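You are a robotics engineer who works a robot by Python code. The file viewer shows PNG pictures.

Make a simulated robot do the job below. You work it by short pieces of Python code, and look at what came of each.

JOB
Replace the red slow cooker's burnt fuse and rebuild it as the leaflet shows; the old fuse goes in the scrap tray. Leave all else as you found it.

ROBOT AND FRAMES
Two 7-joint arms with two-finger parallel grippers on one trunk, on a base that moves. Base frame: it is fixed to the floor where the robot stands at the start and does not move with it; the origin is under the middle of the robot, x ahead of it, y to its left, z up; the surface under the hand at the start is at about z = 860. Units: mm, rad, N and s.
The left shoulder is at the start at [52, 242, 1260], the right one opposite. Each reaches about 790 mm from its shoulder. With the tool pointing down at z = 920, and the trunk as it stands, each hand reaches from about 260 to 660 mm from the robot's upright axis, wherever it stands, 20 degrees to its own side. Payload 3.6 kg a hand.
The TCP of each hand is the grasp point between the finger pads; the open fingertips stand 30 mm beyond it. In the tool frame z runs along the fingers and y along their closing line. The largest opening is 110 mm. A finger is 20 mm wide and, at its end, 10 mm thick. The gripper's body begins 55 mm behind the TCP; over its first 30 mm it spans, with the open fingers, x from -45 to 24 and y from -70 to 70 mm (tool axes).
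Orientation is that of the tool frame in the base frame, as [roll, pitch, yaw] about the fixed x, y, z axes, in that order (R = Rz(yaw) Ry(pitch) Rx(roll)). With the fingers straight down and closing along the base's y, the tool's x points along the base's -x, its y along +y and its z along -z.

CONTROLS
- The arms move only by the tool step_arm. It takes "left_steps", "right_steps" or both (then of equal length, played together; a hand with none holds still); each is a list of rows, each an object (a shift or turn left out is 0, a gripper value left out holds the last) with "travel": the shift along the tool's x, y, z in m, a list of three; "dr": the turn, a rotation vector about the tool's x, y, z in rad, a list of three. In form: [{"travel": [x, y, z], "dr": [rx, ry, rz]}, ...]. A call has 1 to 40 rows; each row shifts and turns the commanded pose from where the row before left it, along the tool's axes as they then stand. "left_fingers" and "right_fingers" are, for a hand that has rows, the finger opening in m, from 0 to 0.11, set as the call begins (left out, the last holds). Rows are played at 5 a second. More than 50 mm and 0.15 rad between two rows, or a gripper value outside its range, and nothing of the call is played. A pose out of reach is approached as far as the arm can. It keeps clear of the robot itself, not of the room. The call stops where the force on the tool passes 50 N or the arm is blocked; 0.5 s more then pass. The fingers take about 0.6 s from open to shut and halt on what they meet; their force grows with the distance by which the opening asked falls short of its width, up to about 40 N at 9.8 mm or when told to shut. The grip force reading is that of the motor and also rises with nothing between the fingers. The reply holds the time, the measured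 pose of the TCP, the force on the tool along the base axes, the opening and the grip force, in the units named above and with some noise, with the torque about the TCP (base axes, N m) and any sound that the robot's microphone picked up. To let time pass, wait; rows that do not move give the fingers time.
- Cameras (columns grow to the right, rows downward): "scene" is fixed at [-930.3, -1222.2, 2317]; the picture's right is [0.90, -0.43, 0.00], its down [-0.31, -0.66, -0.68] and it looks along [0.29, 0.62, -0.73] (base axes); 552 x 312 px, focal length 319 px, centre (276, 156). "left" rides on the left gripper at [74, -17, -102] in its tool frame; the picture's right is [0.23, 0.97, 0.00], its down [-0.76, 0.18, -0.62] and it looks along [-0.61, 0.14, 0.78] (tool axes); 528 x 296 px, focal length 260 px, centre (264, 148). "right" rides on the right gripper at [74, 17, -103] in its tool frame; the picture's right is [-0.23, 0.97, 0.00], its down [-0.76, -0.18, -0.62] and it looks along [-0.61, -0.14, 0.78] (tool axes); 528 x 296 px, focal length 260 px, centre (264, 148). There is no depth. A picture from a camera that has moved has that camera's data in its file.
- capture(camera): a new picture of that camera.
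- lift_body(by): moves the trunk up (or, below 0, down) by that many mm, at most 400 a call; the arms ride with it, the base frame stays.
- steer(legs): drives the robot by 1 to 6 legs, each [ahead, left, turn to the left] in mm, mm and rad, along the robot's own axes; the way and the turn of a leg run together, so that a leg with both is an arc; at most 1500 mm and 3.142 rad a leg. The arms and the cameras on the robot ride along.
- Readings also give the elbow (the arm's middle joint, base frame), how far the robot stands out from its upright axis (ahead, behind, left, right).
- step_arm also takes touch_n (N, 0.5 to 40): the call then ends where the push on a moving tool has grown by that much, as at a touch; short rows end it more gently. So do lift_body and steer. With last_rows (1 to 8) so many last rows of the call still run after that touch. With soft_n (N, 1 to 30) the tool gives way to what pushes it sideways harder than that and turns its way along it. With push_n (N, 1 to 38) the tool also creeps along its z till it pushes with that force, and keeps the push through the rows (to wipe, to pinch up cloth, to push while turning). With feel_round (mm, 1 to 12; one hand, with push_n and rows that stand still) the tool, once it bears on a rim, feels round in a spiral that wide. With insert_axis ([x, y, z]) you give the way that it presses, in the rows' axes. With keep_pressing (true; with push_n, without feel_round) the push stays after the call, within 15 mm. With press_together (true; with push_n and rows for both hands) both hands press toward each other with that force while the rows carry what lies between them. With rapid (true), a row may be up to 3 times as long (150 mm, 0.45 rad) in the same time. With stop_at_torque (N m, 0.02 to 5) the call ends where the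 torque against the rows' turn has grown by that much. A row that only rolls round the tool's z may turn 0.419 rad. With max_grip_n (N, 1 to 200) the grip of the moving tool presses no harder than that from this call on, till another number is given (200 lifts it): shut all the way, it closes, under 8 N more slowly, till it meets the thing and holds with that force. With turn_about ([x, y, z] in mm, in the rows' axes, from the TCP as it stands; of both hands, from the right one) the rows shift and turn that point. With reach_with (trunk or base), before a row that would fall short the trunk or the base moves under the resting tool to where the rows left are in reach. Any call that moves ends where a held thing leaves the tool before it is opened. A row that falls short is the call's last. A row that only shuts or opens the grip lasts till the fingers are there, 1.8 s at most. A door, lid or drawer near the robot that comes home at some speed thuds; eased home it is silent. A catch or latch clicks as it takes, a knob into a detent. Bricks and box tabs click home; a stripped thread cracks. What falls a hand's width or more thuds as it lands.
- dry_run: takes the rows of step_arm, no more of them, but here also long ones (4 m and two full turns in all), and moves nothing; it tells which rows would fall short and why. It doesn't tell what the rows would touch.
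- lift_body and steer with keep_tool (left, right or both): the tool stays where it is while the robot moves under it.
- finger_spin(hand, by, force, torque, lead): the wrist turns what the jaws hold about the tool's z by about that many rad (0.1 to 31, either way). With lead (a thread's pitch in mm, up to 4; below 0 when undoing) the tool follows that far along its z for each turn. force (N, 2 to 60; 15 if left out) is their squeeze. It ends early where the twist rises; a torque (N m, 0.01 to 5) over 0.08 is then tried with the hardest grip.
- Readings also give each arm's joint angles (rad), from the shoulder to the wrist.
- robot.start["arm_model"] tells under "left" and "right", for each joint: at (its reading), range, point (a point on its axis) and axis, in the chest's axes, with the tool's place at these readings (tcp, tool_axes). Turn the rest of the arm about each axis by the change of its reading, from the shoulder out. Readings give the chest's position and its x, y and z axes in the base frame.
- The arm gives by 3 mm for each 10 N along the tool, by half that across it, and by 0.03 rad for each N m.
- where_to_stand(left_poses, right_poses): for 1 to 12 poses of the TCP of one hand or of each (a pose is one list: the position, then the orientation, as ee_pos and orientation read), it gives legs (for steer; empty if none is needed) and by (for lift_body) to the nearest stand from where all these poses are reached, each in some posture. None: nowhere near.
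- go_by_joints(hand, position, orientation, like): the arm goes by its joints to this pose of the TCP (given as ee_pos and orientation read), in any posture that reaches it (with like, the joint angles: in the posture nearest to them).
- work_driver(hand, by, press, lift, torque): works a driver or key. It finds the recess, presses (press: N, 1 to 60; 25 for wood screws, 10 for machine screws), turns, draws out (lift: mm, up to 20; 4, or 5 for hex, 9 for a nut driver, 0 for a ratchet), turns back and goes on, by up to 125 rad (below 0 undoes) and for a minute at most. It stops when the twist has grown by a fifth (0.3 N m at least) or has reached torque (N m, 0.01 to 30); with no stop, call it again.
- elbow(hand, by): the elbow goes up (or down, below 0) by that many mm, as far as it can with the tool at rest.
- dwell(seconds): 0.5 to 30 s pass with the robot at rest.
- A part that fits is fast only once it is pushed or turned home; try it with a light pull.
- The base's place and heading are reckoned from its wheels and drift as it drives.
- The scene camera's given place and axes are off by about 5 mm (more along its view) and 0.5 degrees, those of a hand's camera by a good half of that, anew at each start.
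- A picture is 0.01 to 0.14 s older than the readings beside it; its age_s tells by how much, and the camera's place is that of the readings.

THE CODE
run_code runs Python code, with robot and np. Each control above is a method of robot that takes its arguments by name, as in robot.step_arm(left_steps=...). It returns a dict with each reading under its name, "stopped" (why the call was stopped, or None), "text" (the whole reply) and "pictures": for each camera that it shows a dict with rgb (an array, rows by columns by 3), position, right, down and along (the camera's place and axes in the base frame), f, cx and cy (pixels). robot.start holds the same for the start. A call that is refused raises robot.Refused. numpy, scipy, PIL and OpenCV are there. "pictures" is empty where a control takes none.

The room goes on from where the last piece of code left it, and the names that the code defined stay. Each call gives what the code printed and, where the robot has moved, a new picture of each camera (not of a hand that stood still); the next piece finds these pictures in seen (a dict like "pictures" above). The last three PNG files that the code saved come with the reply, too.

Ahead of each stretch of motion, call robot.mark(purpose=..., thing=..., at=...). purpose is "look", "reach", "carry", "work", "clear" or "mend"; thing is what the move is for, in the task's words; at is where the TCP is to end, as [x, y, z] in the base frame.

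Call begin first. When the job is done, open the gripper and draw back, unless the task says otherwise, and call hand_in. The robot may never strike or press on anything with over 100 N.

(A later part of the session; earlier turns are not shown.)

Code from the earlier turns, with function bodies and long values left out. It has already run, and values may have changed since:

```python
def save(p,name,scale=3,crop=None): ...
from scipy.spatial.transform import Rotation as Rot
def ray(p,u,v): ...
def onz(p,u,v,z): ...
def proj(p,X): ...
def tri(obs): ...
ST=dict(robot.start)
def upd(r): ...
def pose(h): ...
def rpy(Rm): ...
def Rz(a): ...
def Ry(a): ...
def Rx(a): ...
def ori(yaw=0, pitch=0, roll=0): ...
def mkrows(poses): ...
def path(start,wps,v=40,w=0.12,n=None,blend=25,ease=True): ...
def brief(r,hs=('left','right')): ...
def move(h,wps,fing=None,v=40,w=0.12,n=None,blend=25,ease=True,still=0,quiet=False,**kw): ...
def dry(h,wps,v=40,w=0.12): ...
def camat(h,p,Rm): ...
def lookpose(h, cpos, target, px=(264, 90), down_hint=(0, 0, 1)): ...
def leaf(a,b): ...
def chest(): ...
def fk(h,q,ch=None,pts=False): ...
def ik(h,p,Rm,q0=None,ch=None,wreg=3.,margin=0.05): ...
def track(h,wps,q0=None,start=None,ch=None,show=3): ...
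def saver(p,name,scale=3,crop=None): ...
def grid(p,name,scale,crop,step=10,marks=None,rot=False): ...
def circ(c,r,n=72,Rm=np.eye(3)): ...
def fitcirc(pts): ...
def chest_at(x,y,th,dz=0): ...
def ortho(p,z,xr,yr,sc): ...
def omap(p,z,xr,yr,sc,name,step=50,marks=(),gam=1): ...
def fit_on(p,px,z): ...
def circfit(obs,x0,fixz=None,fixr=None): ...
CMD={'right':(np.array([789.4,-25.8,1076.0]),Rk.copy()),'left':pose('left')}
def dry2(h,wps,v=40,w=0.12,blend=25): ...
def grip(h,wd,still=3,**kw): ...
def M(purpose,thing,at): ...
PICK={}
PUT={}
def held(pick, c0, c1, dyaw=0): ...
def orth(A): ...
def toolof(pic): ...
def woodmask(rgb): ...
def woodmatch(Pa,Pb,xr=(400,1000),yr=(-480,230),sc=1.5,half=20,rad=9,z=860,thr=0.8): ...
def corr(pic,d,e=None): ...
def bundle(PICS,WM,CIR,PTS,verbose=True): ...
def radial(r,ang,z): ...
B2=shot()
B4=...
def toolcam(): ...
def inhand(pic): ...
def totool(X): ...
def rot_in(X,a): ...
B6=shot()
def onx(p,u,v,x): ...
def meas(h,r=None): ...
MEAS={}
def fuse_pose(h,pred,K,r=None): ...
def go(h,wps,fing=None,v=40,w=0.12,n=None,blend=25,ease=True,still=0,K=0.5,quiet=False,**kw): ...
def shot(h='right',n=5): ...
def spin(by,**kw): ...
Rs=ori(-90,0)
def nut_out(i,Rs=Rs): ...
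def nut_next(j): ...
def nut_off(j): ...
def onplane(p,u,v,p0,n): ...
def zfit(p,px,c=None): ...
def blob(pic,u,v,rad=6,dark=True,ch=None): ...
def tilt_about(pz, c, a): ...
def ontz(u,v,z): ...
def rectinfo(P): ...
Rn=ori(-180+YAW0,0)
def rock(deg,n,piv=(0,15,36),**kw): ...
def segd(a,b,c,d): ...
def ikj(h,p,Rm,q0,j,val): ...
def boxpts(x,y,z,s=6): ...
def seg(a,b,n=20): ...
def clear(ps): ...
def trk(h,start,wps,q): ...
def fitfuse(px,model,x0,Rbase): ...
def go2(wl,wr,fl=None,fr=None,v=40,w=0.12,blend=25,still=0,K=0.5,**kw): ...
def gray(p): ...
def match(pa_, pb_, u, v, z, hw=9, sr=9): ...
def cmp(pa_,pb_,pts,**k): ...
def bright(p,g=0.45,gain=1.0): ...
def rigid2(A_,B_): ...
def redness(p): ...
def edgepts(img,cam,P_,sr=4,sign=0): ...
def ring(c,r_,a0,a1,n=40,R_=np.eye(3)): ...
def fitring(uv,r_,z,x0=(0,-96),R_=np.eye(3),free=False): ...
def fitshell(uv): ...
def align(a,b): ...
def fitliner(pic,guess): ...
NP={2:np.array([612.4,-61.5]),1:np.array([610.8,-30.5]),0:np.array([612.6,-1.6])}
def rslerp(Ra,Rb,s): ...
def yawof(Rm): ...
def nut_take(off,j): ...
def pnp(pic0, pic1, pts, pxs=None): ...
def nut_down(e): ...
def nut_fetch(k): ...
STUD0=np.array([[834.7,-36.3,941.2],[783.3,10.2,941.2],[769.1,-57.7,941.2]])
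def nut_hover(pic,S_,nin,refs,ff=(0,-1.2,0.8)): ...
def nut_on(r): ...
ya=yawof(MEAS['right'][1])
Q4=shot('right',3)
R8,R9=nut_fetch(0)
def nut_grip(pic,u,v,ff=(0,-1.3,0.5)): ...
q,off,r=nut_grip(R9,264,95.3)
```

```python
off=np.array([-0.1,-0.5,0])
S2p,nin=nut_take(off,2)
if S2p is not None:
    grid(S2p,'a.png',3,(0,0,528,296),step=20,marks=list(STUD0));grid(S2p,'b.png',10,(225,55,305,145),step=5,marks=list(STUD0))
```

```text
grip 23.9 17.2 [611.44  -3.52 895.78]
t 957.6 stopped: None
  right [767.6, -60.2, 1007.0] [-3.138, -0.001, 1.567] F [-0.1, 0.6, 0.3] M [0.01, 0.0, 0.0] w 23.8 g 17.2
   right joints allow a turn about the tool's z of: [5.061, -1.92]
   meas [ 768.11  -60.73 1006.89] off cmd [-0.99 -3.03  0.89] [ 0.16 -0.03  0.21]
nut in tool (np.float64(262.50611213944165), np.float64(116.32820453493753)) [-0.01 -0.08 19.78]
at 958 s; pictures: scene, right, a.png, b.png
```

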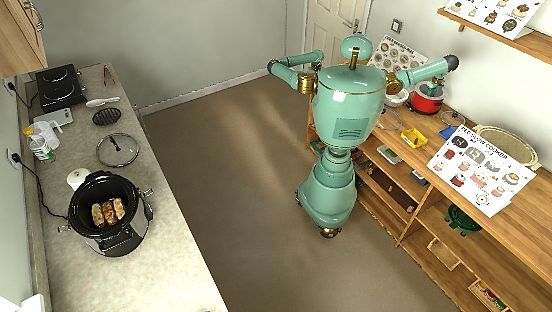

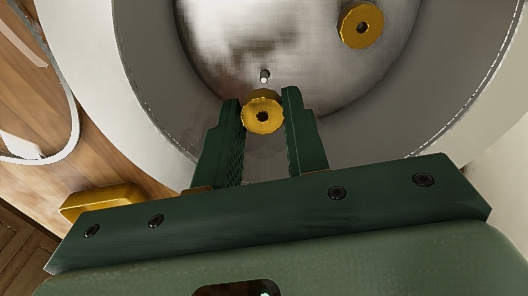

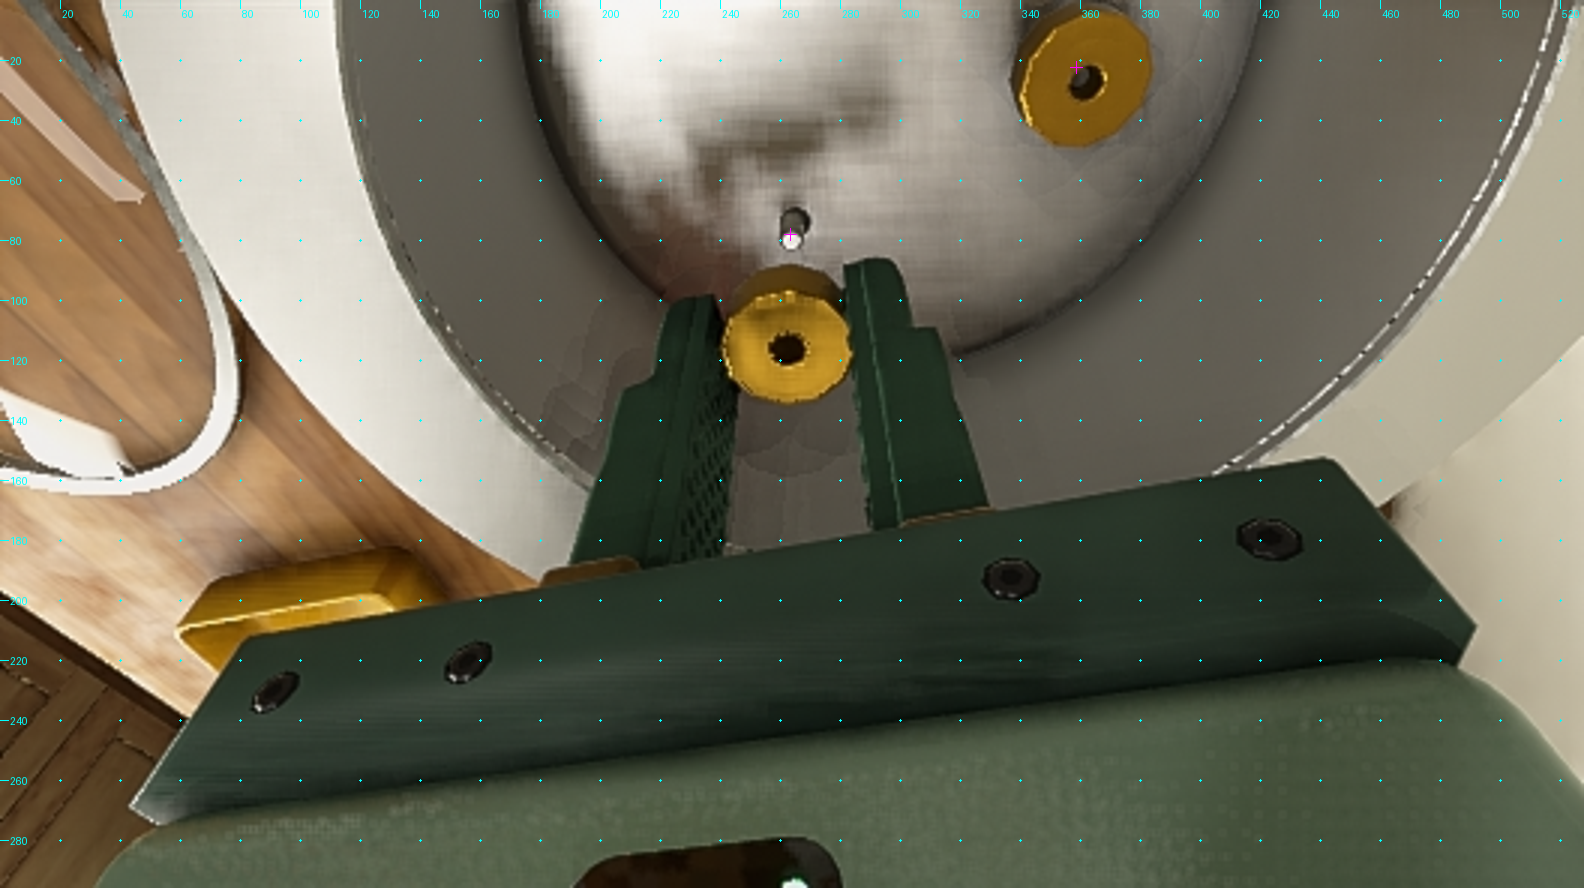

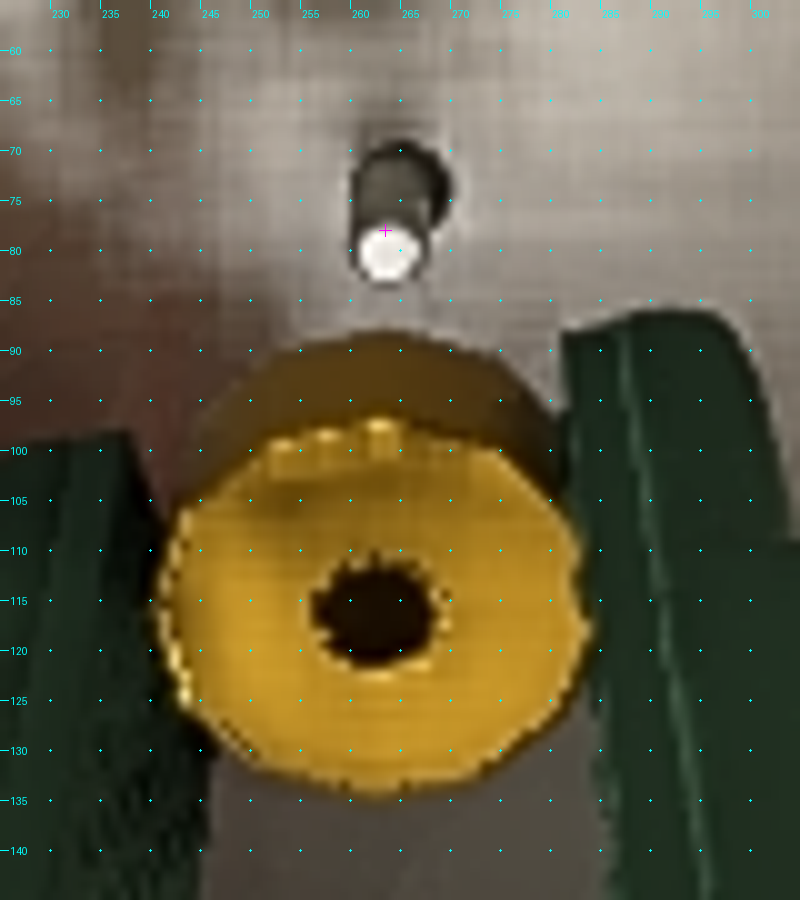

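```python
S2_=onz(S2p,263.8,80.2,941.2);print(S2_,onz(S2p,361.5,27.3,947))
T2p,e=nut_hover(S2p,S2_,nin,[(361.5,27.3,947),(352,42,947)])
grid(T2p,'a.png',4,(130,0,430,190),step=10)
```

```text
[768.93 -59.31 941.2 ] [834.59 -37.7  947.  ]
t 959.4 stopped: None
  right [770.0, -57.7, 980.4] [-3.138, -0.001, 1.567] F [-0.1, 0.1, -1.5] M [-0.06, -0.01, -0.02] w 23.8 g 17.3
   right joints allow a turn about the tool's z of: [5.061, -1.92]
   meas [769.85 -57.57 979.95] off cmd [ 0.84  2.94 -1.63] [ 0.19 -0.03  0.22]
   (361.5, 27.3, 947) [834.59 -37.7 ] shift [0.3  1.08] 0.97
   (352, 42, 947) [828.79 -45.09] shift [0.18 1.18] 0.86
stud minus nut [-0.49 -0.59] nut bottom z 944.1657363211109
at 959 s; pictures: scene, right, a.png
```

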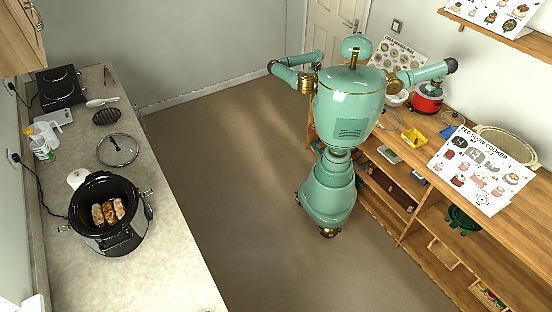

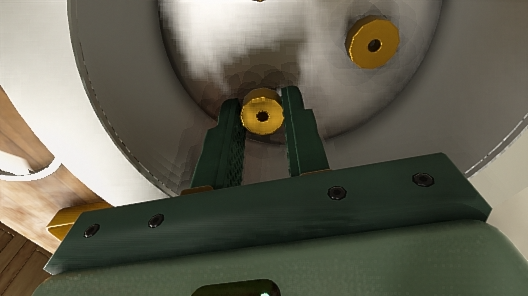

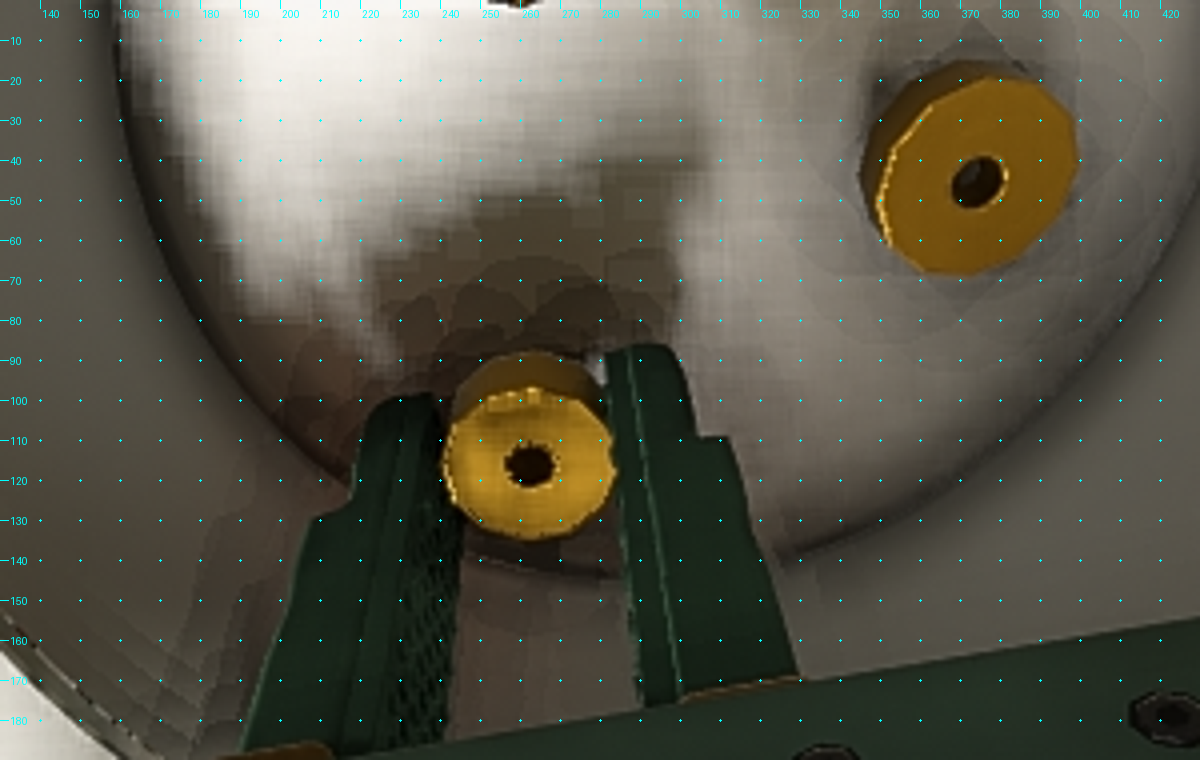

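```python
r=nut_down(np.array([-0.35,-0.25]))
U1=shot('right',3);grid(U1,'a.png',4,(130,0,430,190),step=10);print(blob(U1,262,116,rad=8))
```

```text
t 961.1 stopped: stopped in row 6 (right hand): the force on the tool changed by as much as was asked; the commanded pose now lies on the row's line, as far along as the tool got
  right [770.6, -57.7, 977.2] [-3.14, -0.001, 1.567] F [0.6, 0.9, 0.0] M [0.01, -0.03, -0.03] w 23.8 g 16.7
   right joints allow a turn about the tool's z of: [5.236, -1.92] | stopped in row 6 (right hand): the force on the tool changed by as much as was asked; the commanded pose now lies on the row's line, as far along as the tool got
[770.92 -58.17 977.1 ]
(np.float64(262.4578487506993), np.float64(116.40480555191829))
at 961 s; pictures: scene, a.png
```

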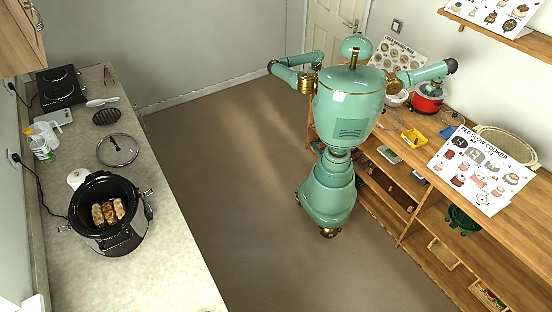

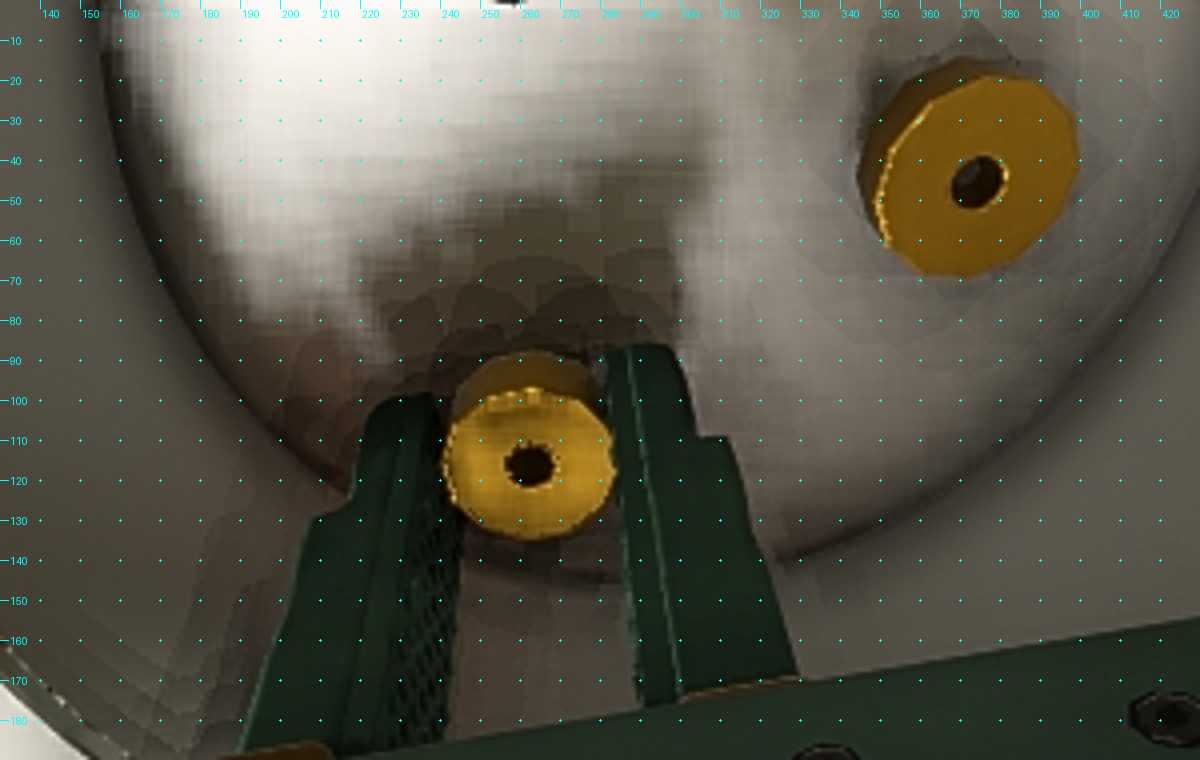

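```python
o=cmp(S2p,U1,[(361.5,27.3,947),(352,42,947),(372,14,947)],hw=8,sr=6);sh=np.mean([Y-X for X,Y,c in o if c>0.8],0)
pt,Rt_=U1['tool'];nb=pt+Rt_@(nin+[0,0,16]);print('stud minus nut',(S2_+sh-nb)[:2],nb)
# from the pattern: back nut in tool frame vs. expected
uv=blob(U1,374,45,rad=8);X=onz(U1,*uv,947);print(uv,X,'expected stud',X[:2]+69.28*np.array([np.cos(np.radians(198.0)),np.sin(np.radians(198.0))]))
print('pattern angle',np.degrees(np.arctan2(*(S2_-onz(S2p,361.5,27.3,947))[1::-1])),np.linalg.norm((S2_-onz(S2p,361.5,27.3,947))[:2]))
```

```text
(361.5, 27.3, 947) [834.59 -37.7 ] shift [0.45 1.61] 0.97
   (352, 42, 947) [828.79 -45.09] shift [0.35 1.6 ] 0.87
   (372, 14, 947) [840.6  -31.67] shift [0.25 1.56] 0.78
stud minus nut [-1.46  0.48] [770.79 -58.18 941.31]
(np.float64(374.26326195846394), np.float64(45.713245847857294)) [835.44 -36.43 947.  ] expected stud [769.55 -57.84]
pattern angle -161.78011511999435 69.12995054613047
at 961 s; pictures: none, as the robot has not moved
```

```python
p0,R0=MEAS['right'];CMD['right']=MEAS['right']
r=go('right',[(p0+[-1.45,0.4,0.3],R0)],n=1,still=2)
r=go('right',[],still=6,push_n=4,feel_round=2.5);print(r.get('right_mean force'))
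U2=shot('right',3);grid(U2,'a.png',4,(130,0,430,190),step=10);print(blob(U2,262,116,rad=8))
```

```text
t 961.7 stopped: None
  right [769.2, -57.2, 977.6] [-3.138, -0.001, 1.567] F [0.6, 0.7, -1.4] M [0.0, 0.0, 0.0] w 23.8 g 17.1
   right joints allow a turn about the tool's z of: [5.061, -1.92]
   meas [769.09 -57.1  977.85] off cmd [-0.37  0.67  0.45] [0.06 0.   0.05]
t 967.0 stopped: stopped in row 6 (right hand): it sank and bears again, or is held from two sides; the commanded pose is now the measured one
  right [769.3, -57.1, 970.7] [-3.14, 0.002, 1.577] F [-2.7, -0.5, 1.2] M [0.02, -0.02, 0.01] w 23.4 g 18.2
   right joints allow a turn about the tool's z of: [5.236, -1.92] | the right tool went since the first touch: [0.1, 0.0, -0.3] | stopped in row 6 (right hand): it sank and bears again, or is held from two sides; the commanded pose is now the measured one
   meas [769.4  -57.66 970.39] off cmd [ 0.12 -0.22 -7.23] [-0.01 -0.12 -0.6 ]
[0.41, 0.01, 2.6]
(np.float64(262.44680164319243), np.float64(116.5032276995305))
at 967 s; pictures: scene, right, a.png
```

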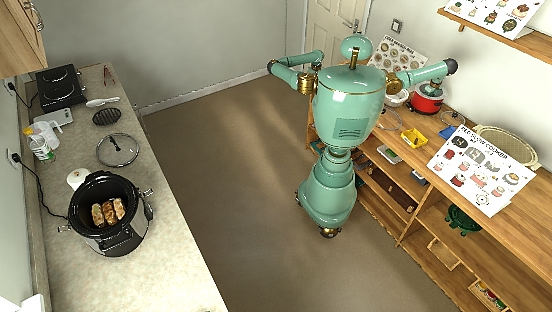

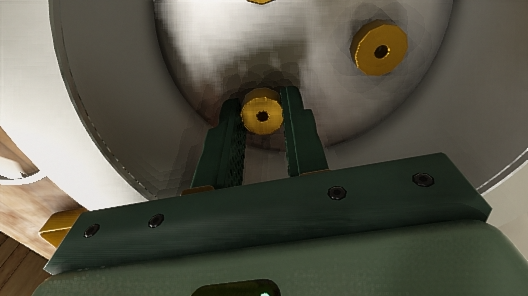

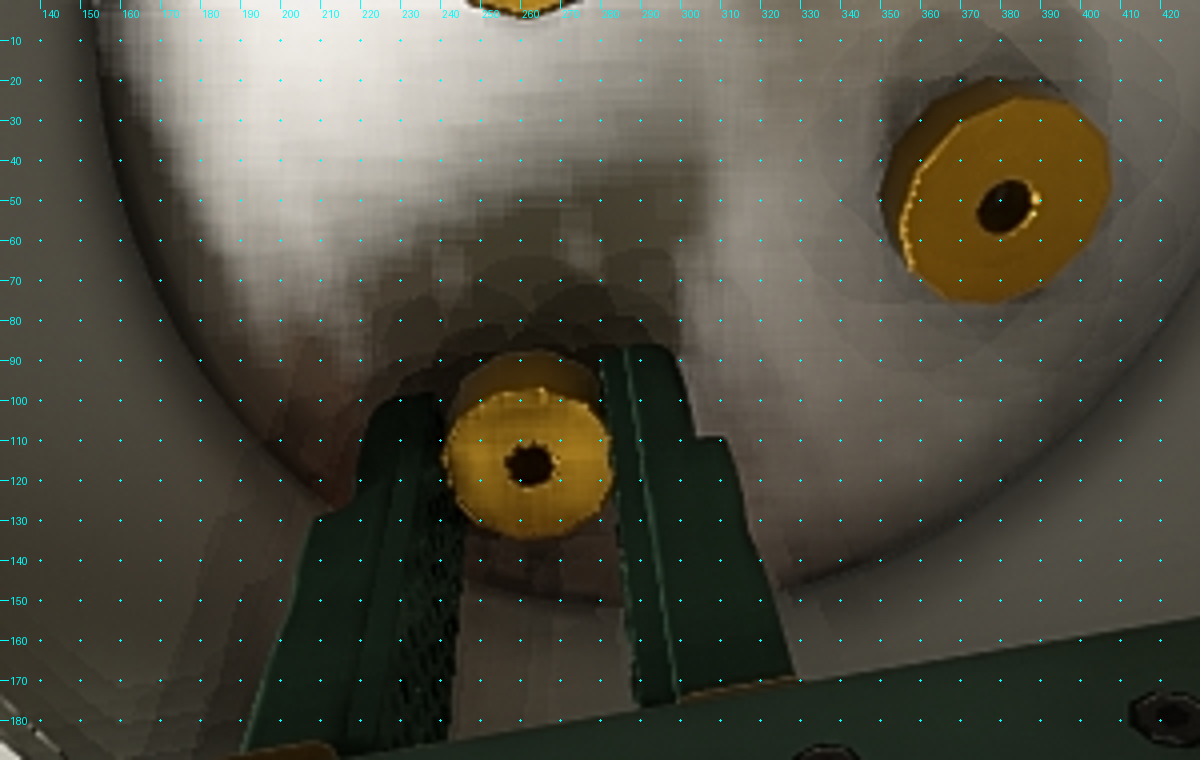

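```python
M('work','screw the brass nut down',np.r_[MEAS['right'][0][:2],967])
r=spin(31,force=25,torque=0.3,lead=1.0)
U3=shot('right',3);print('yaw',yawof(MEAS['right'][1]),'nut px',blob(U3,262,115,rad=8))
grid(U3,'a.png',3,(0,0,528,296),step=20)
```

```text
t 1025.7 stopped: None
  right [768.6, -56.7, 968.9] [3.132, 0.008, 2.959] F [-0.5, 0.0, 0.0] M [0.0, 0.0, 0.0] w 37.0 g 0.1
   fingers rolled: 20.595 | strokes: 7
   meas [768.65 -57.25 969.37] [-0.859, 2.498, -0.808, 1.559, 0.459, 0.723, 2.794]
yaw -10.47345450440798 nut px (np.float64(262.66454834771116), np.float64(115.6665098777046))
at 1026 s; pictures: scene, right, a.png
```

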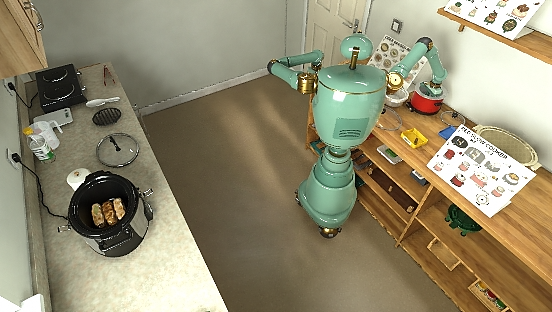

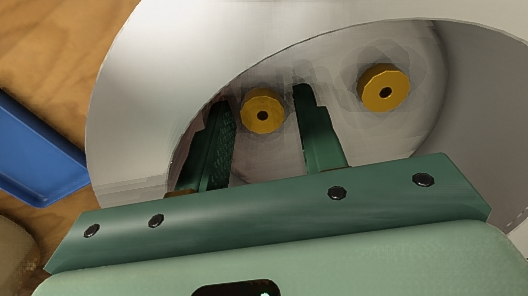

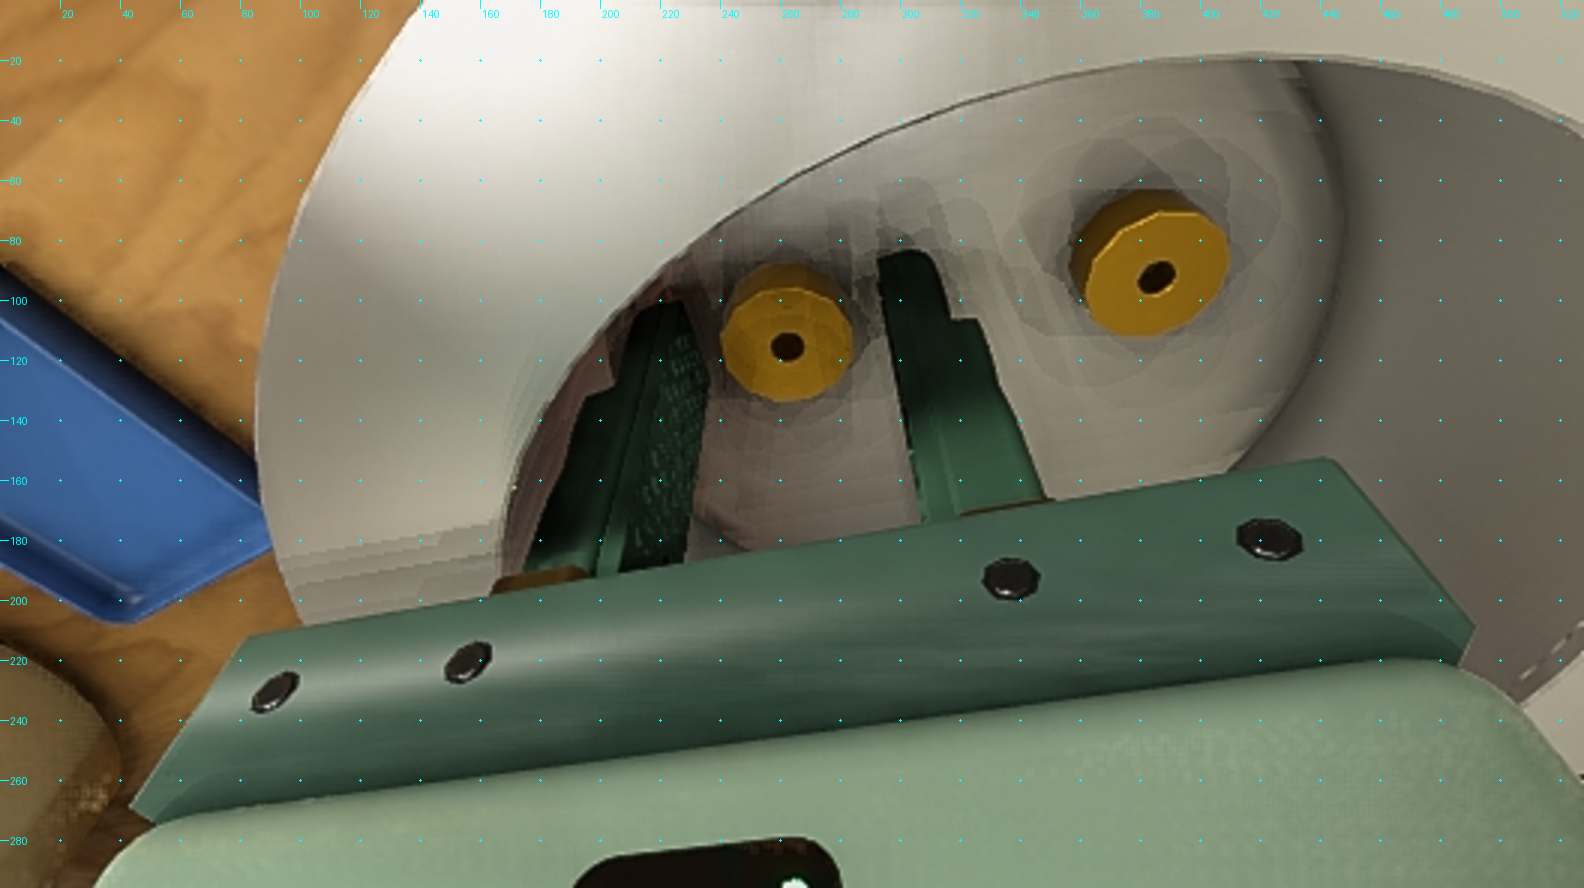

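```python
r=spin(12,force=25,torque=0.3,lead=1.0)
U4=shot('right',3);print('yaw',yawof(MEAS['right'][1]),'nut px',blob(U4,262,115,rad=8),ST['right_elbow'])
grid(U4,'a.png',3,(0,0,528,296),step=20)
```

```text
t 1057.3 stopped: the twist at the wrist rose to the torque asked for
  right [769.5, -57.9, 969.3] [-3.136, 0.006, -1.412] F [-0.5, 0.1, 0.7] M [0.0, -0.02, 0.0] w 37.6 g 0.1
   fingers rolled: 5.201 | strokes: 4 | stopped: the twist at the wrist rose to the torque asked for
   meas [769.36 -57.86 969.01] [-0.595, 2.278, -0.672, 1.55, -0.278, 0.634, 1.456]
yaw -260.9293541350637 nut px (np.float64(263.5811093171241), np.float64(114.238531674423)) [594.8, -92.2, 1390.7]
at 1057 s; pictures: scene, right, a.png
```

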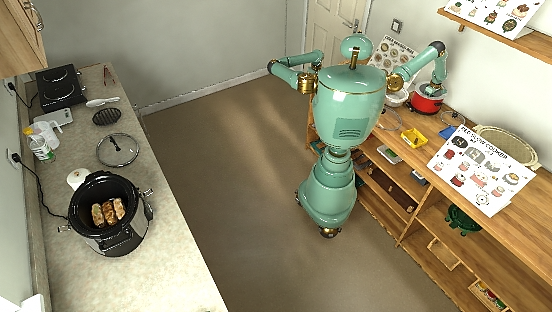

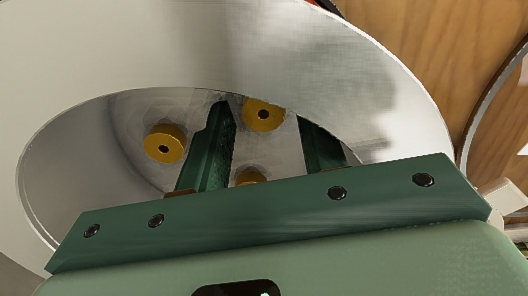

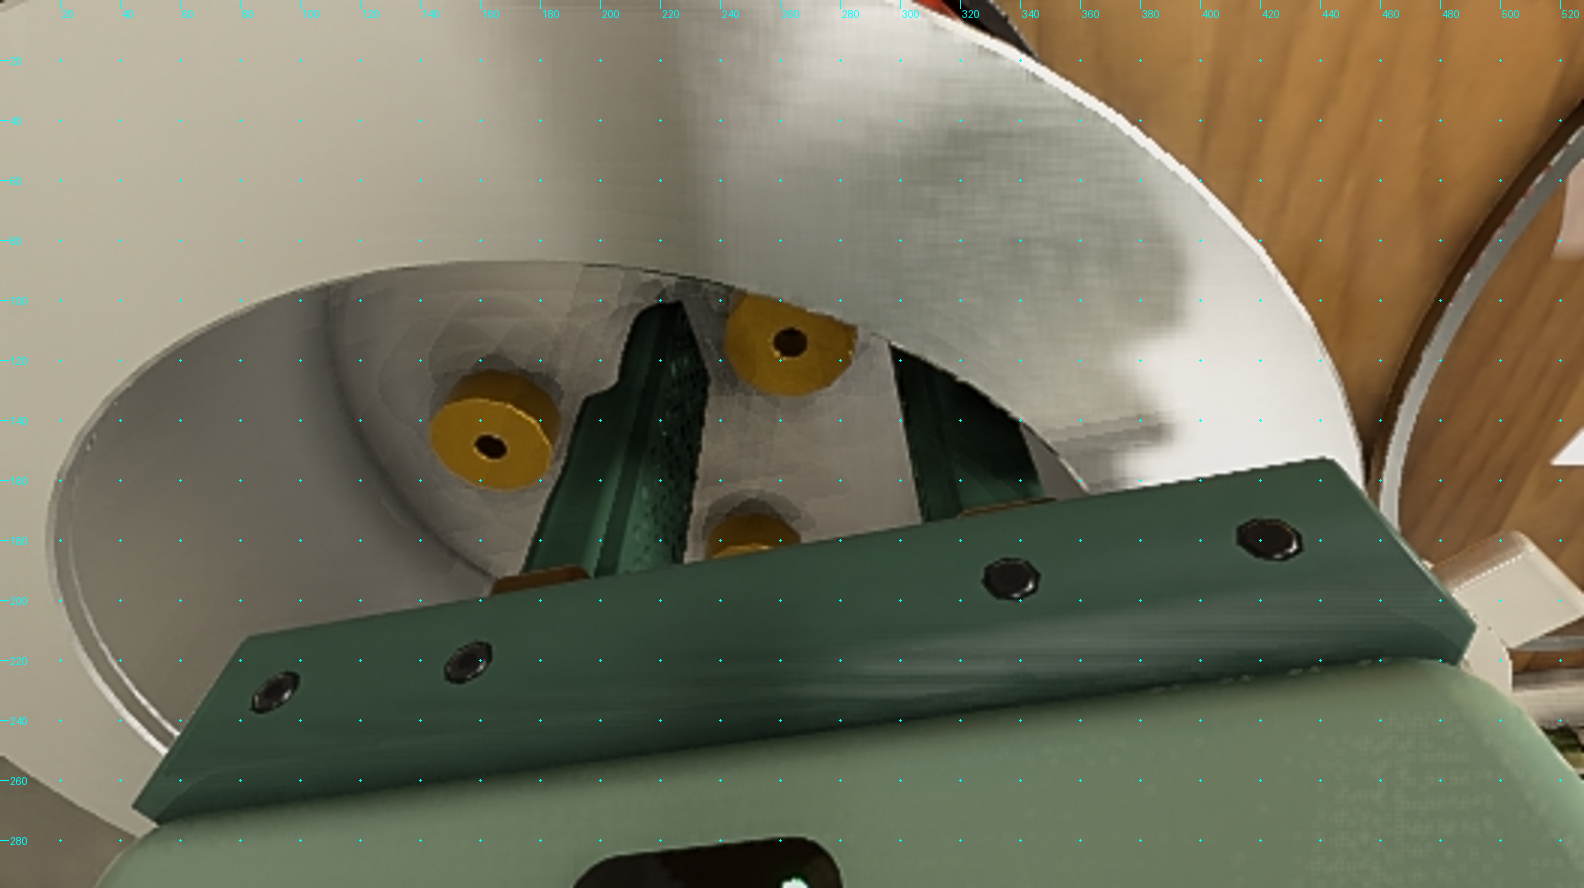

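```python
for n_ in ('B1','B2','B3','B4','B5','B6'):
    q=globals()[n_];print(n_,[k for k in q.keys()],np.round(q['position']))
    if 'tool' in q: print('   ',q['tool'][0],np.degrees(Rot.from_matrix(Rn.T@q['tool'][1]).as_rotvec()))
print(PUT['crock'],PICK['crock'])
grid(B2,'a.png',3,(0,0,528,296),step=20);grid(B4,'b.png',3,(0,0,528,296),step=20);grid(B6,'c.png',3,(0,0,528,296),step=20)
```

```text
B1 ['position', 'right', 'down', 'along', 'f', 'cx', 'cy', 'age_s', 'rgb'] [ 848. -148. 1206.]
B2 ['position', 'right', 'down', 'along', 'f', 'cx', 'cy', 'age_s', 'rgb', 'raw', 'cmd'] [ 848. -150. 1134.]
B3 ['position', 'right', 'down', 'along', 'f', 'cx', 'cy', 'age_s', 'rgb', 'raw', 'cmd'] [ 851. -148. 1156.]
B4 ['position', 'right', 'down', 'along', 'f', 'cx', 'cy', 'age_s', 'rgb', 'raw', 'cmd'] [ 624.  -12. 1069.]
B5 ['position', 'right', 'down', 'along', 'f', 'cx', 'cy', 'age_s', 'rgb', 'raw', 'cmd'] [ 617.  -16. 1041.]
B6 ['position', 'right', 'down', 'along', 'f', 'cx', 'cy', 'age_s', 'rgb', 'raw', 'cmd'] [ 617.  -16. 1041.]
(array([578.6,  55.2, 934.2]), array([[ 0.74, -0.67,  0.05],
       [-0.67, -0.74,  0.05],
       [ 0.  , -0.07, -1.  ]])) (array([ 777.6 , -114.83, 1026.4 ]), array([[ 0.98, -0.21, -0.  ],
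       [-0.21, -0.98, -0.  ],
       [ 0.  ,  0.  , -1.  ]]))
at 1057 s; pictures: a.png, b.png, c.png
```

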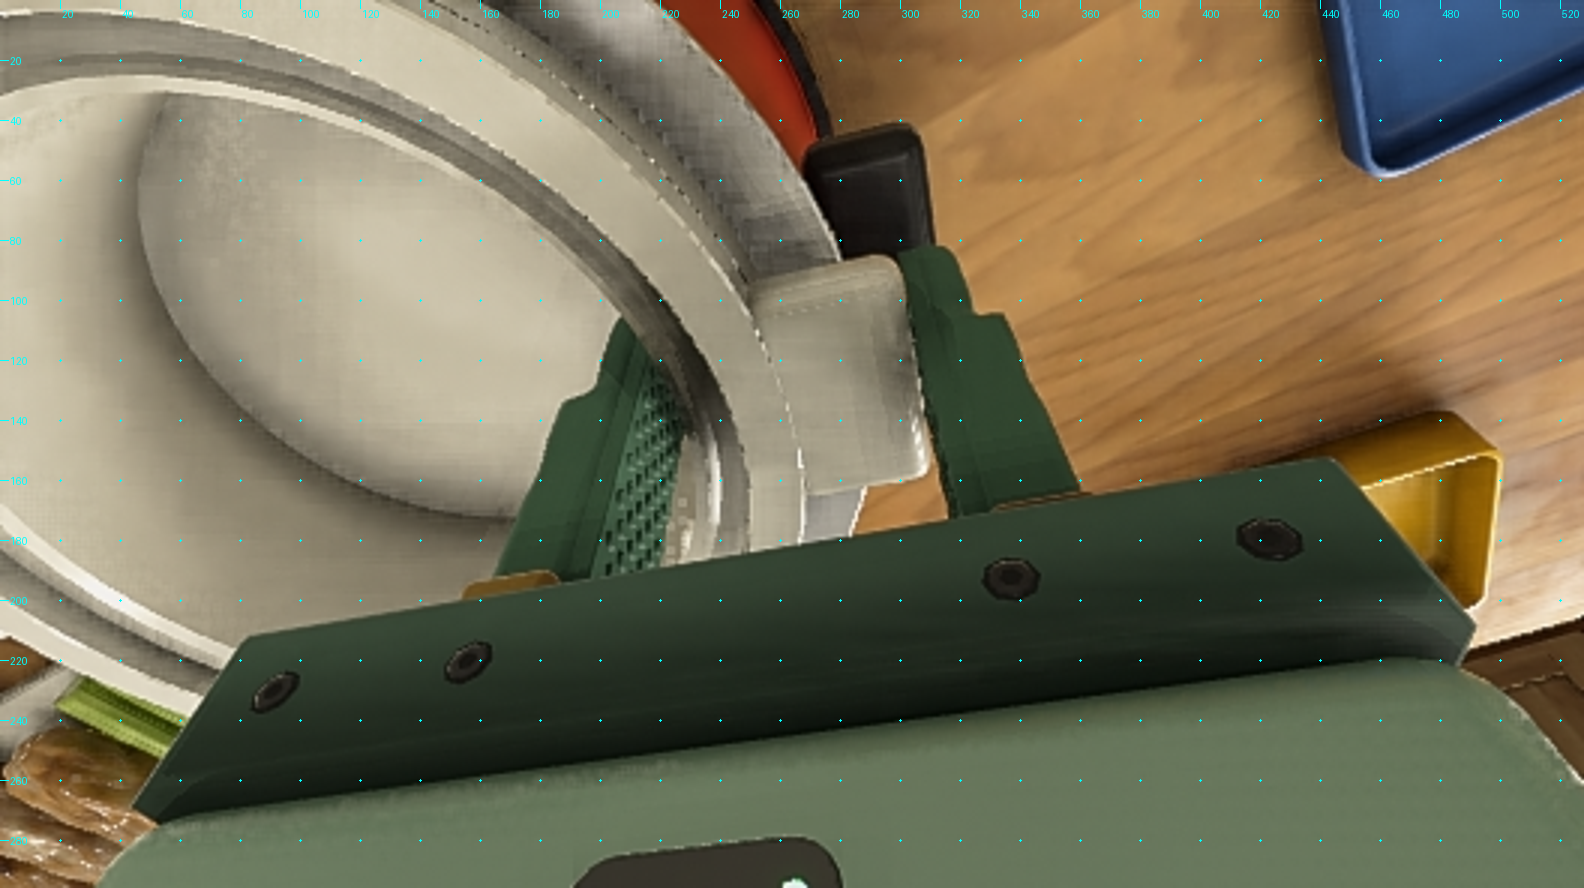

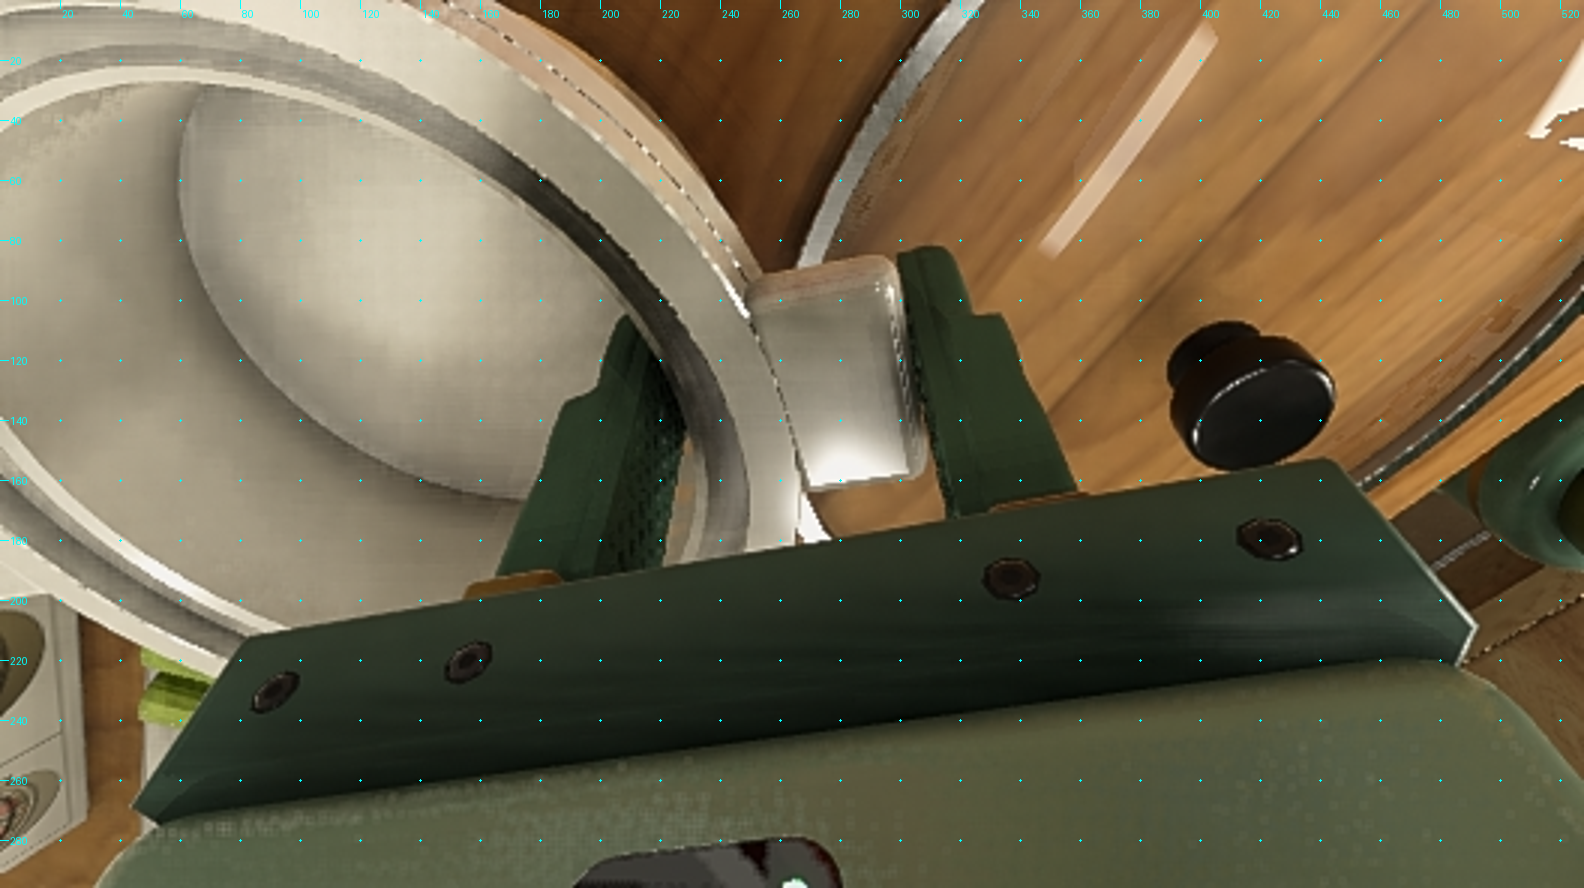

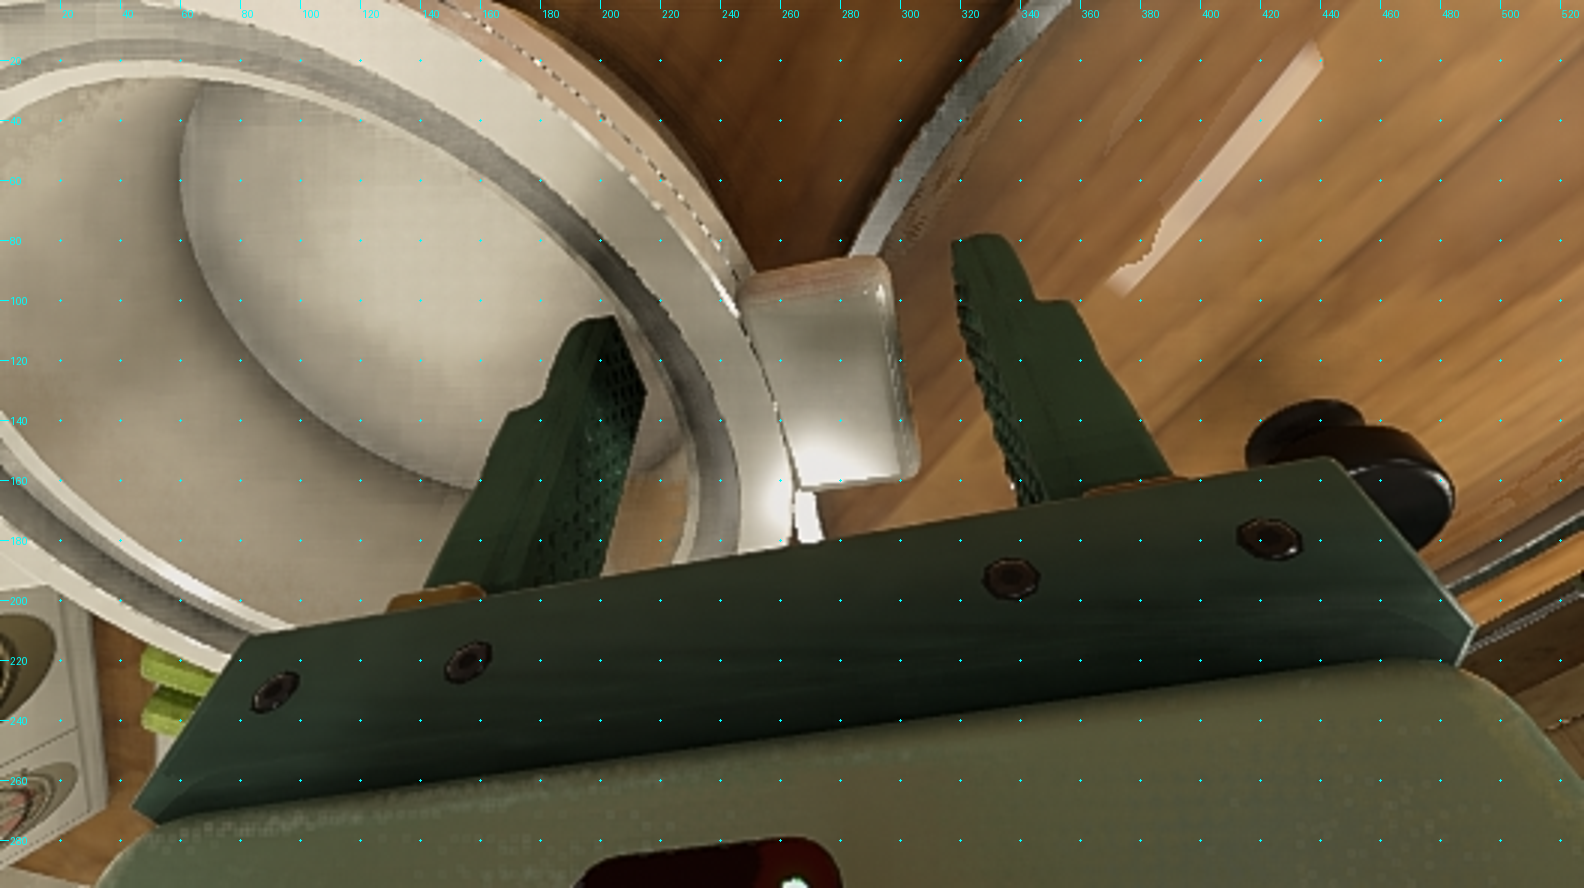

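```python
p0,R0=CMD['right'];y0=yawof(R0)
pcr,Rcr=PUT['crock']
M('clear','brass nut',np.r_[p0[:2],1062])
r=go('right',[(np.r_[p0[:2],1005],ori(y0)),(np.r_[p0[:2],1055],ori(y0+8))],v=20,blend=10,quiet=True,K=0.7)
V0=shot('right',4)
wps=[(np.array([720,-28,1068.]),ori(-245,0,1)),(pcr+[14,-8,95],Rcr),(pcr+[0,0,45],Rcr)]
if not r['bad'] and dry2('right',wps):
    M('reach','crock',pcr)
    r=go('right',wps,fing=68,v=34,blend=18,K=0.7,still=1)
    V1=shot('right',4)
    grid(V0,'a.png',3,(0,0,528,296),step=20);grid(V1,'b.png',3,(0,0,528,296),step=20)
    cmp(B6,V1,[(292,90,928),(303,157,928),(250,97,928)],hw=9)
```

```text
t 1061.5 stopped: None
  right [576.2, 52.0, 978.2] [-3.072, -0.003, -0.728] F [-0.4, -0.3, 0.3] M [-0.01, 0.01, -0.02] w 68.5 g 0.1
   right joints allow a turn about the tool's z of: [0.349, -5.585]
   meas [576.04  52.82 978.81] off cmd [-2.56 -2.38 -0.39] [-0.25  0.1  -0.32]
   (292, 90, 928) [581.23  27.75] shift [-3.81  3.05] 0.77
   (303, 157, 928) [550.29  56.56] shift [-0.6   0.49] 0.81
   (250, 97, 928) [595.14  42.89] shift [-1.25  0.59] 0.7
at 1061 s; pictures: scene, right, a.png, b.png
```

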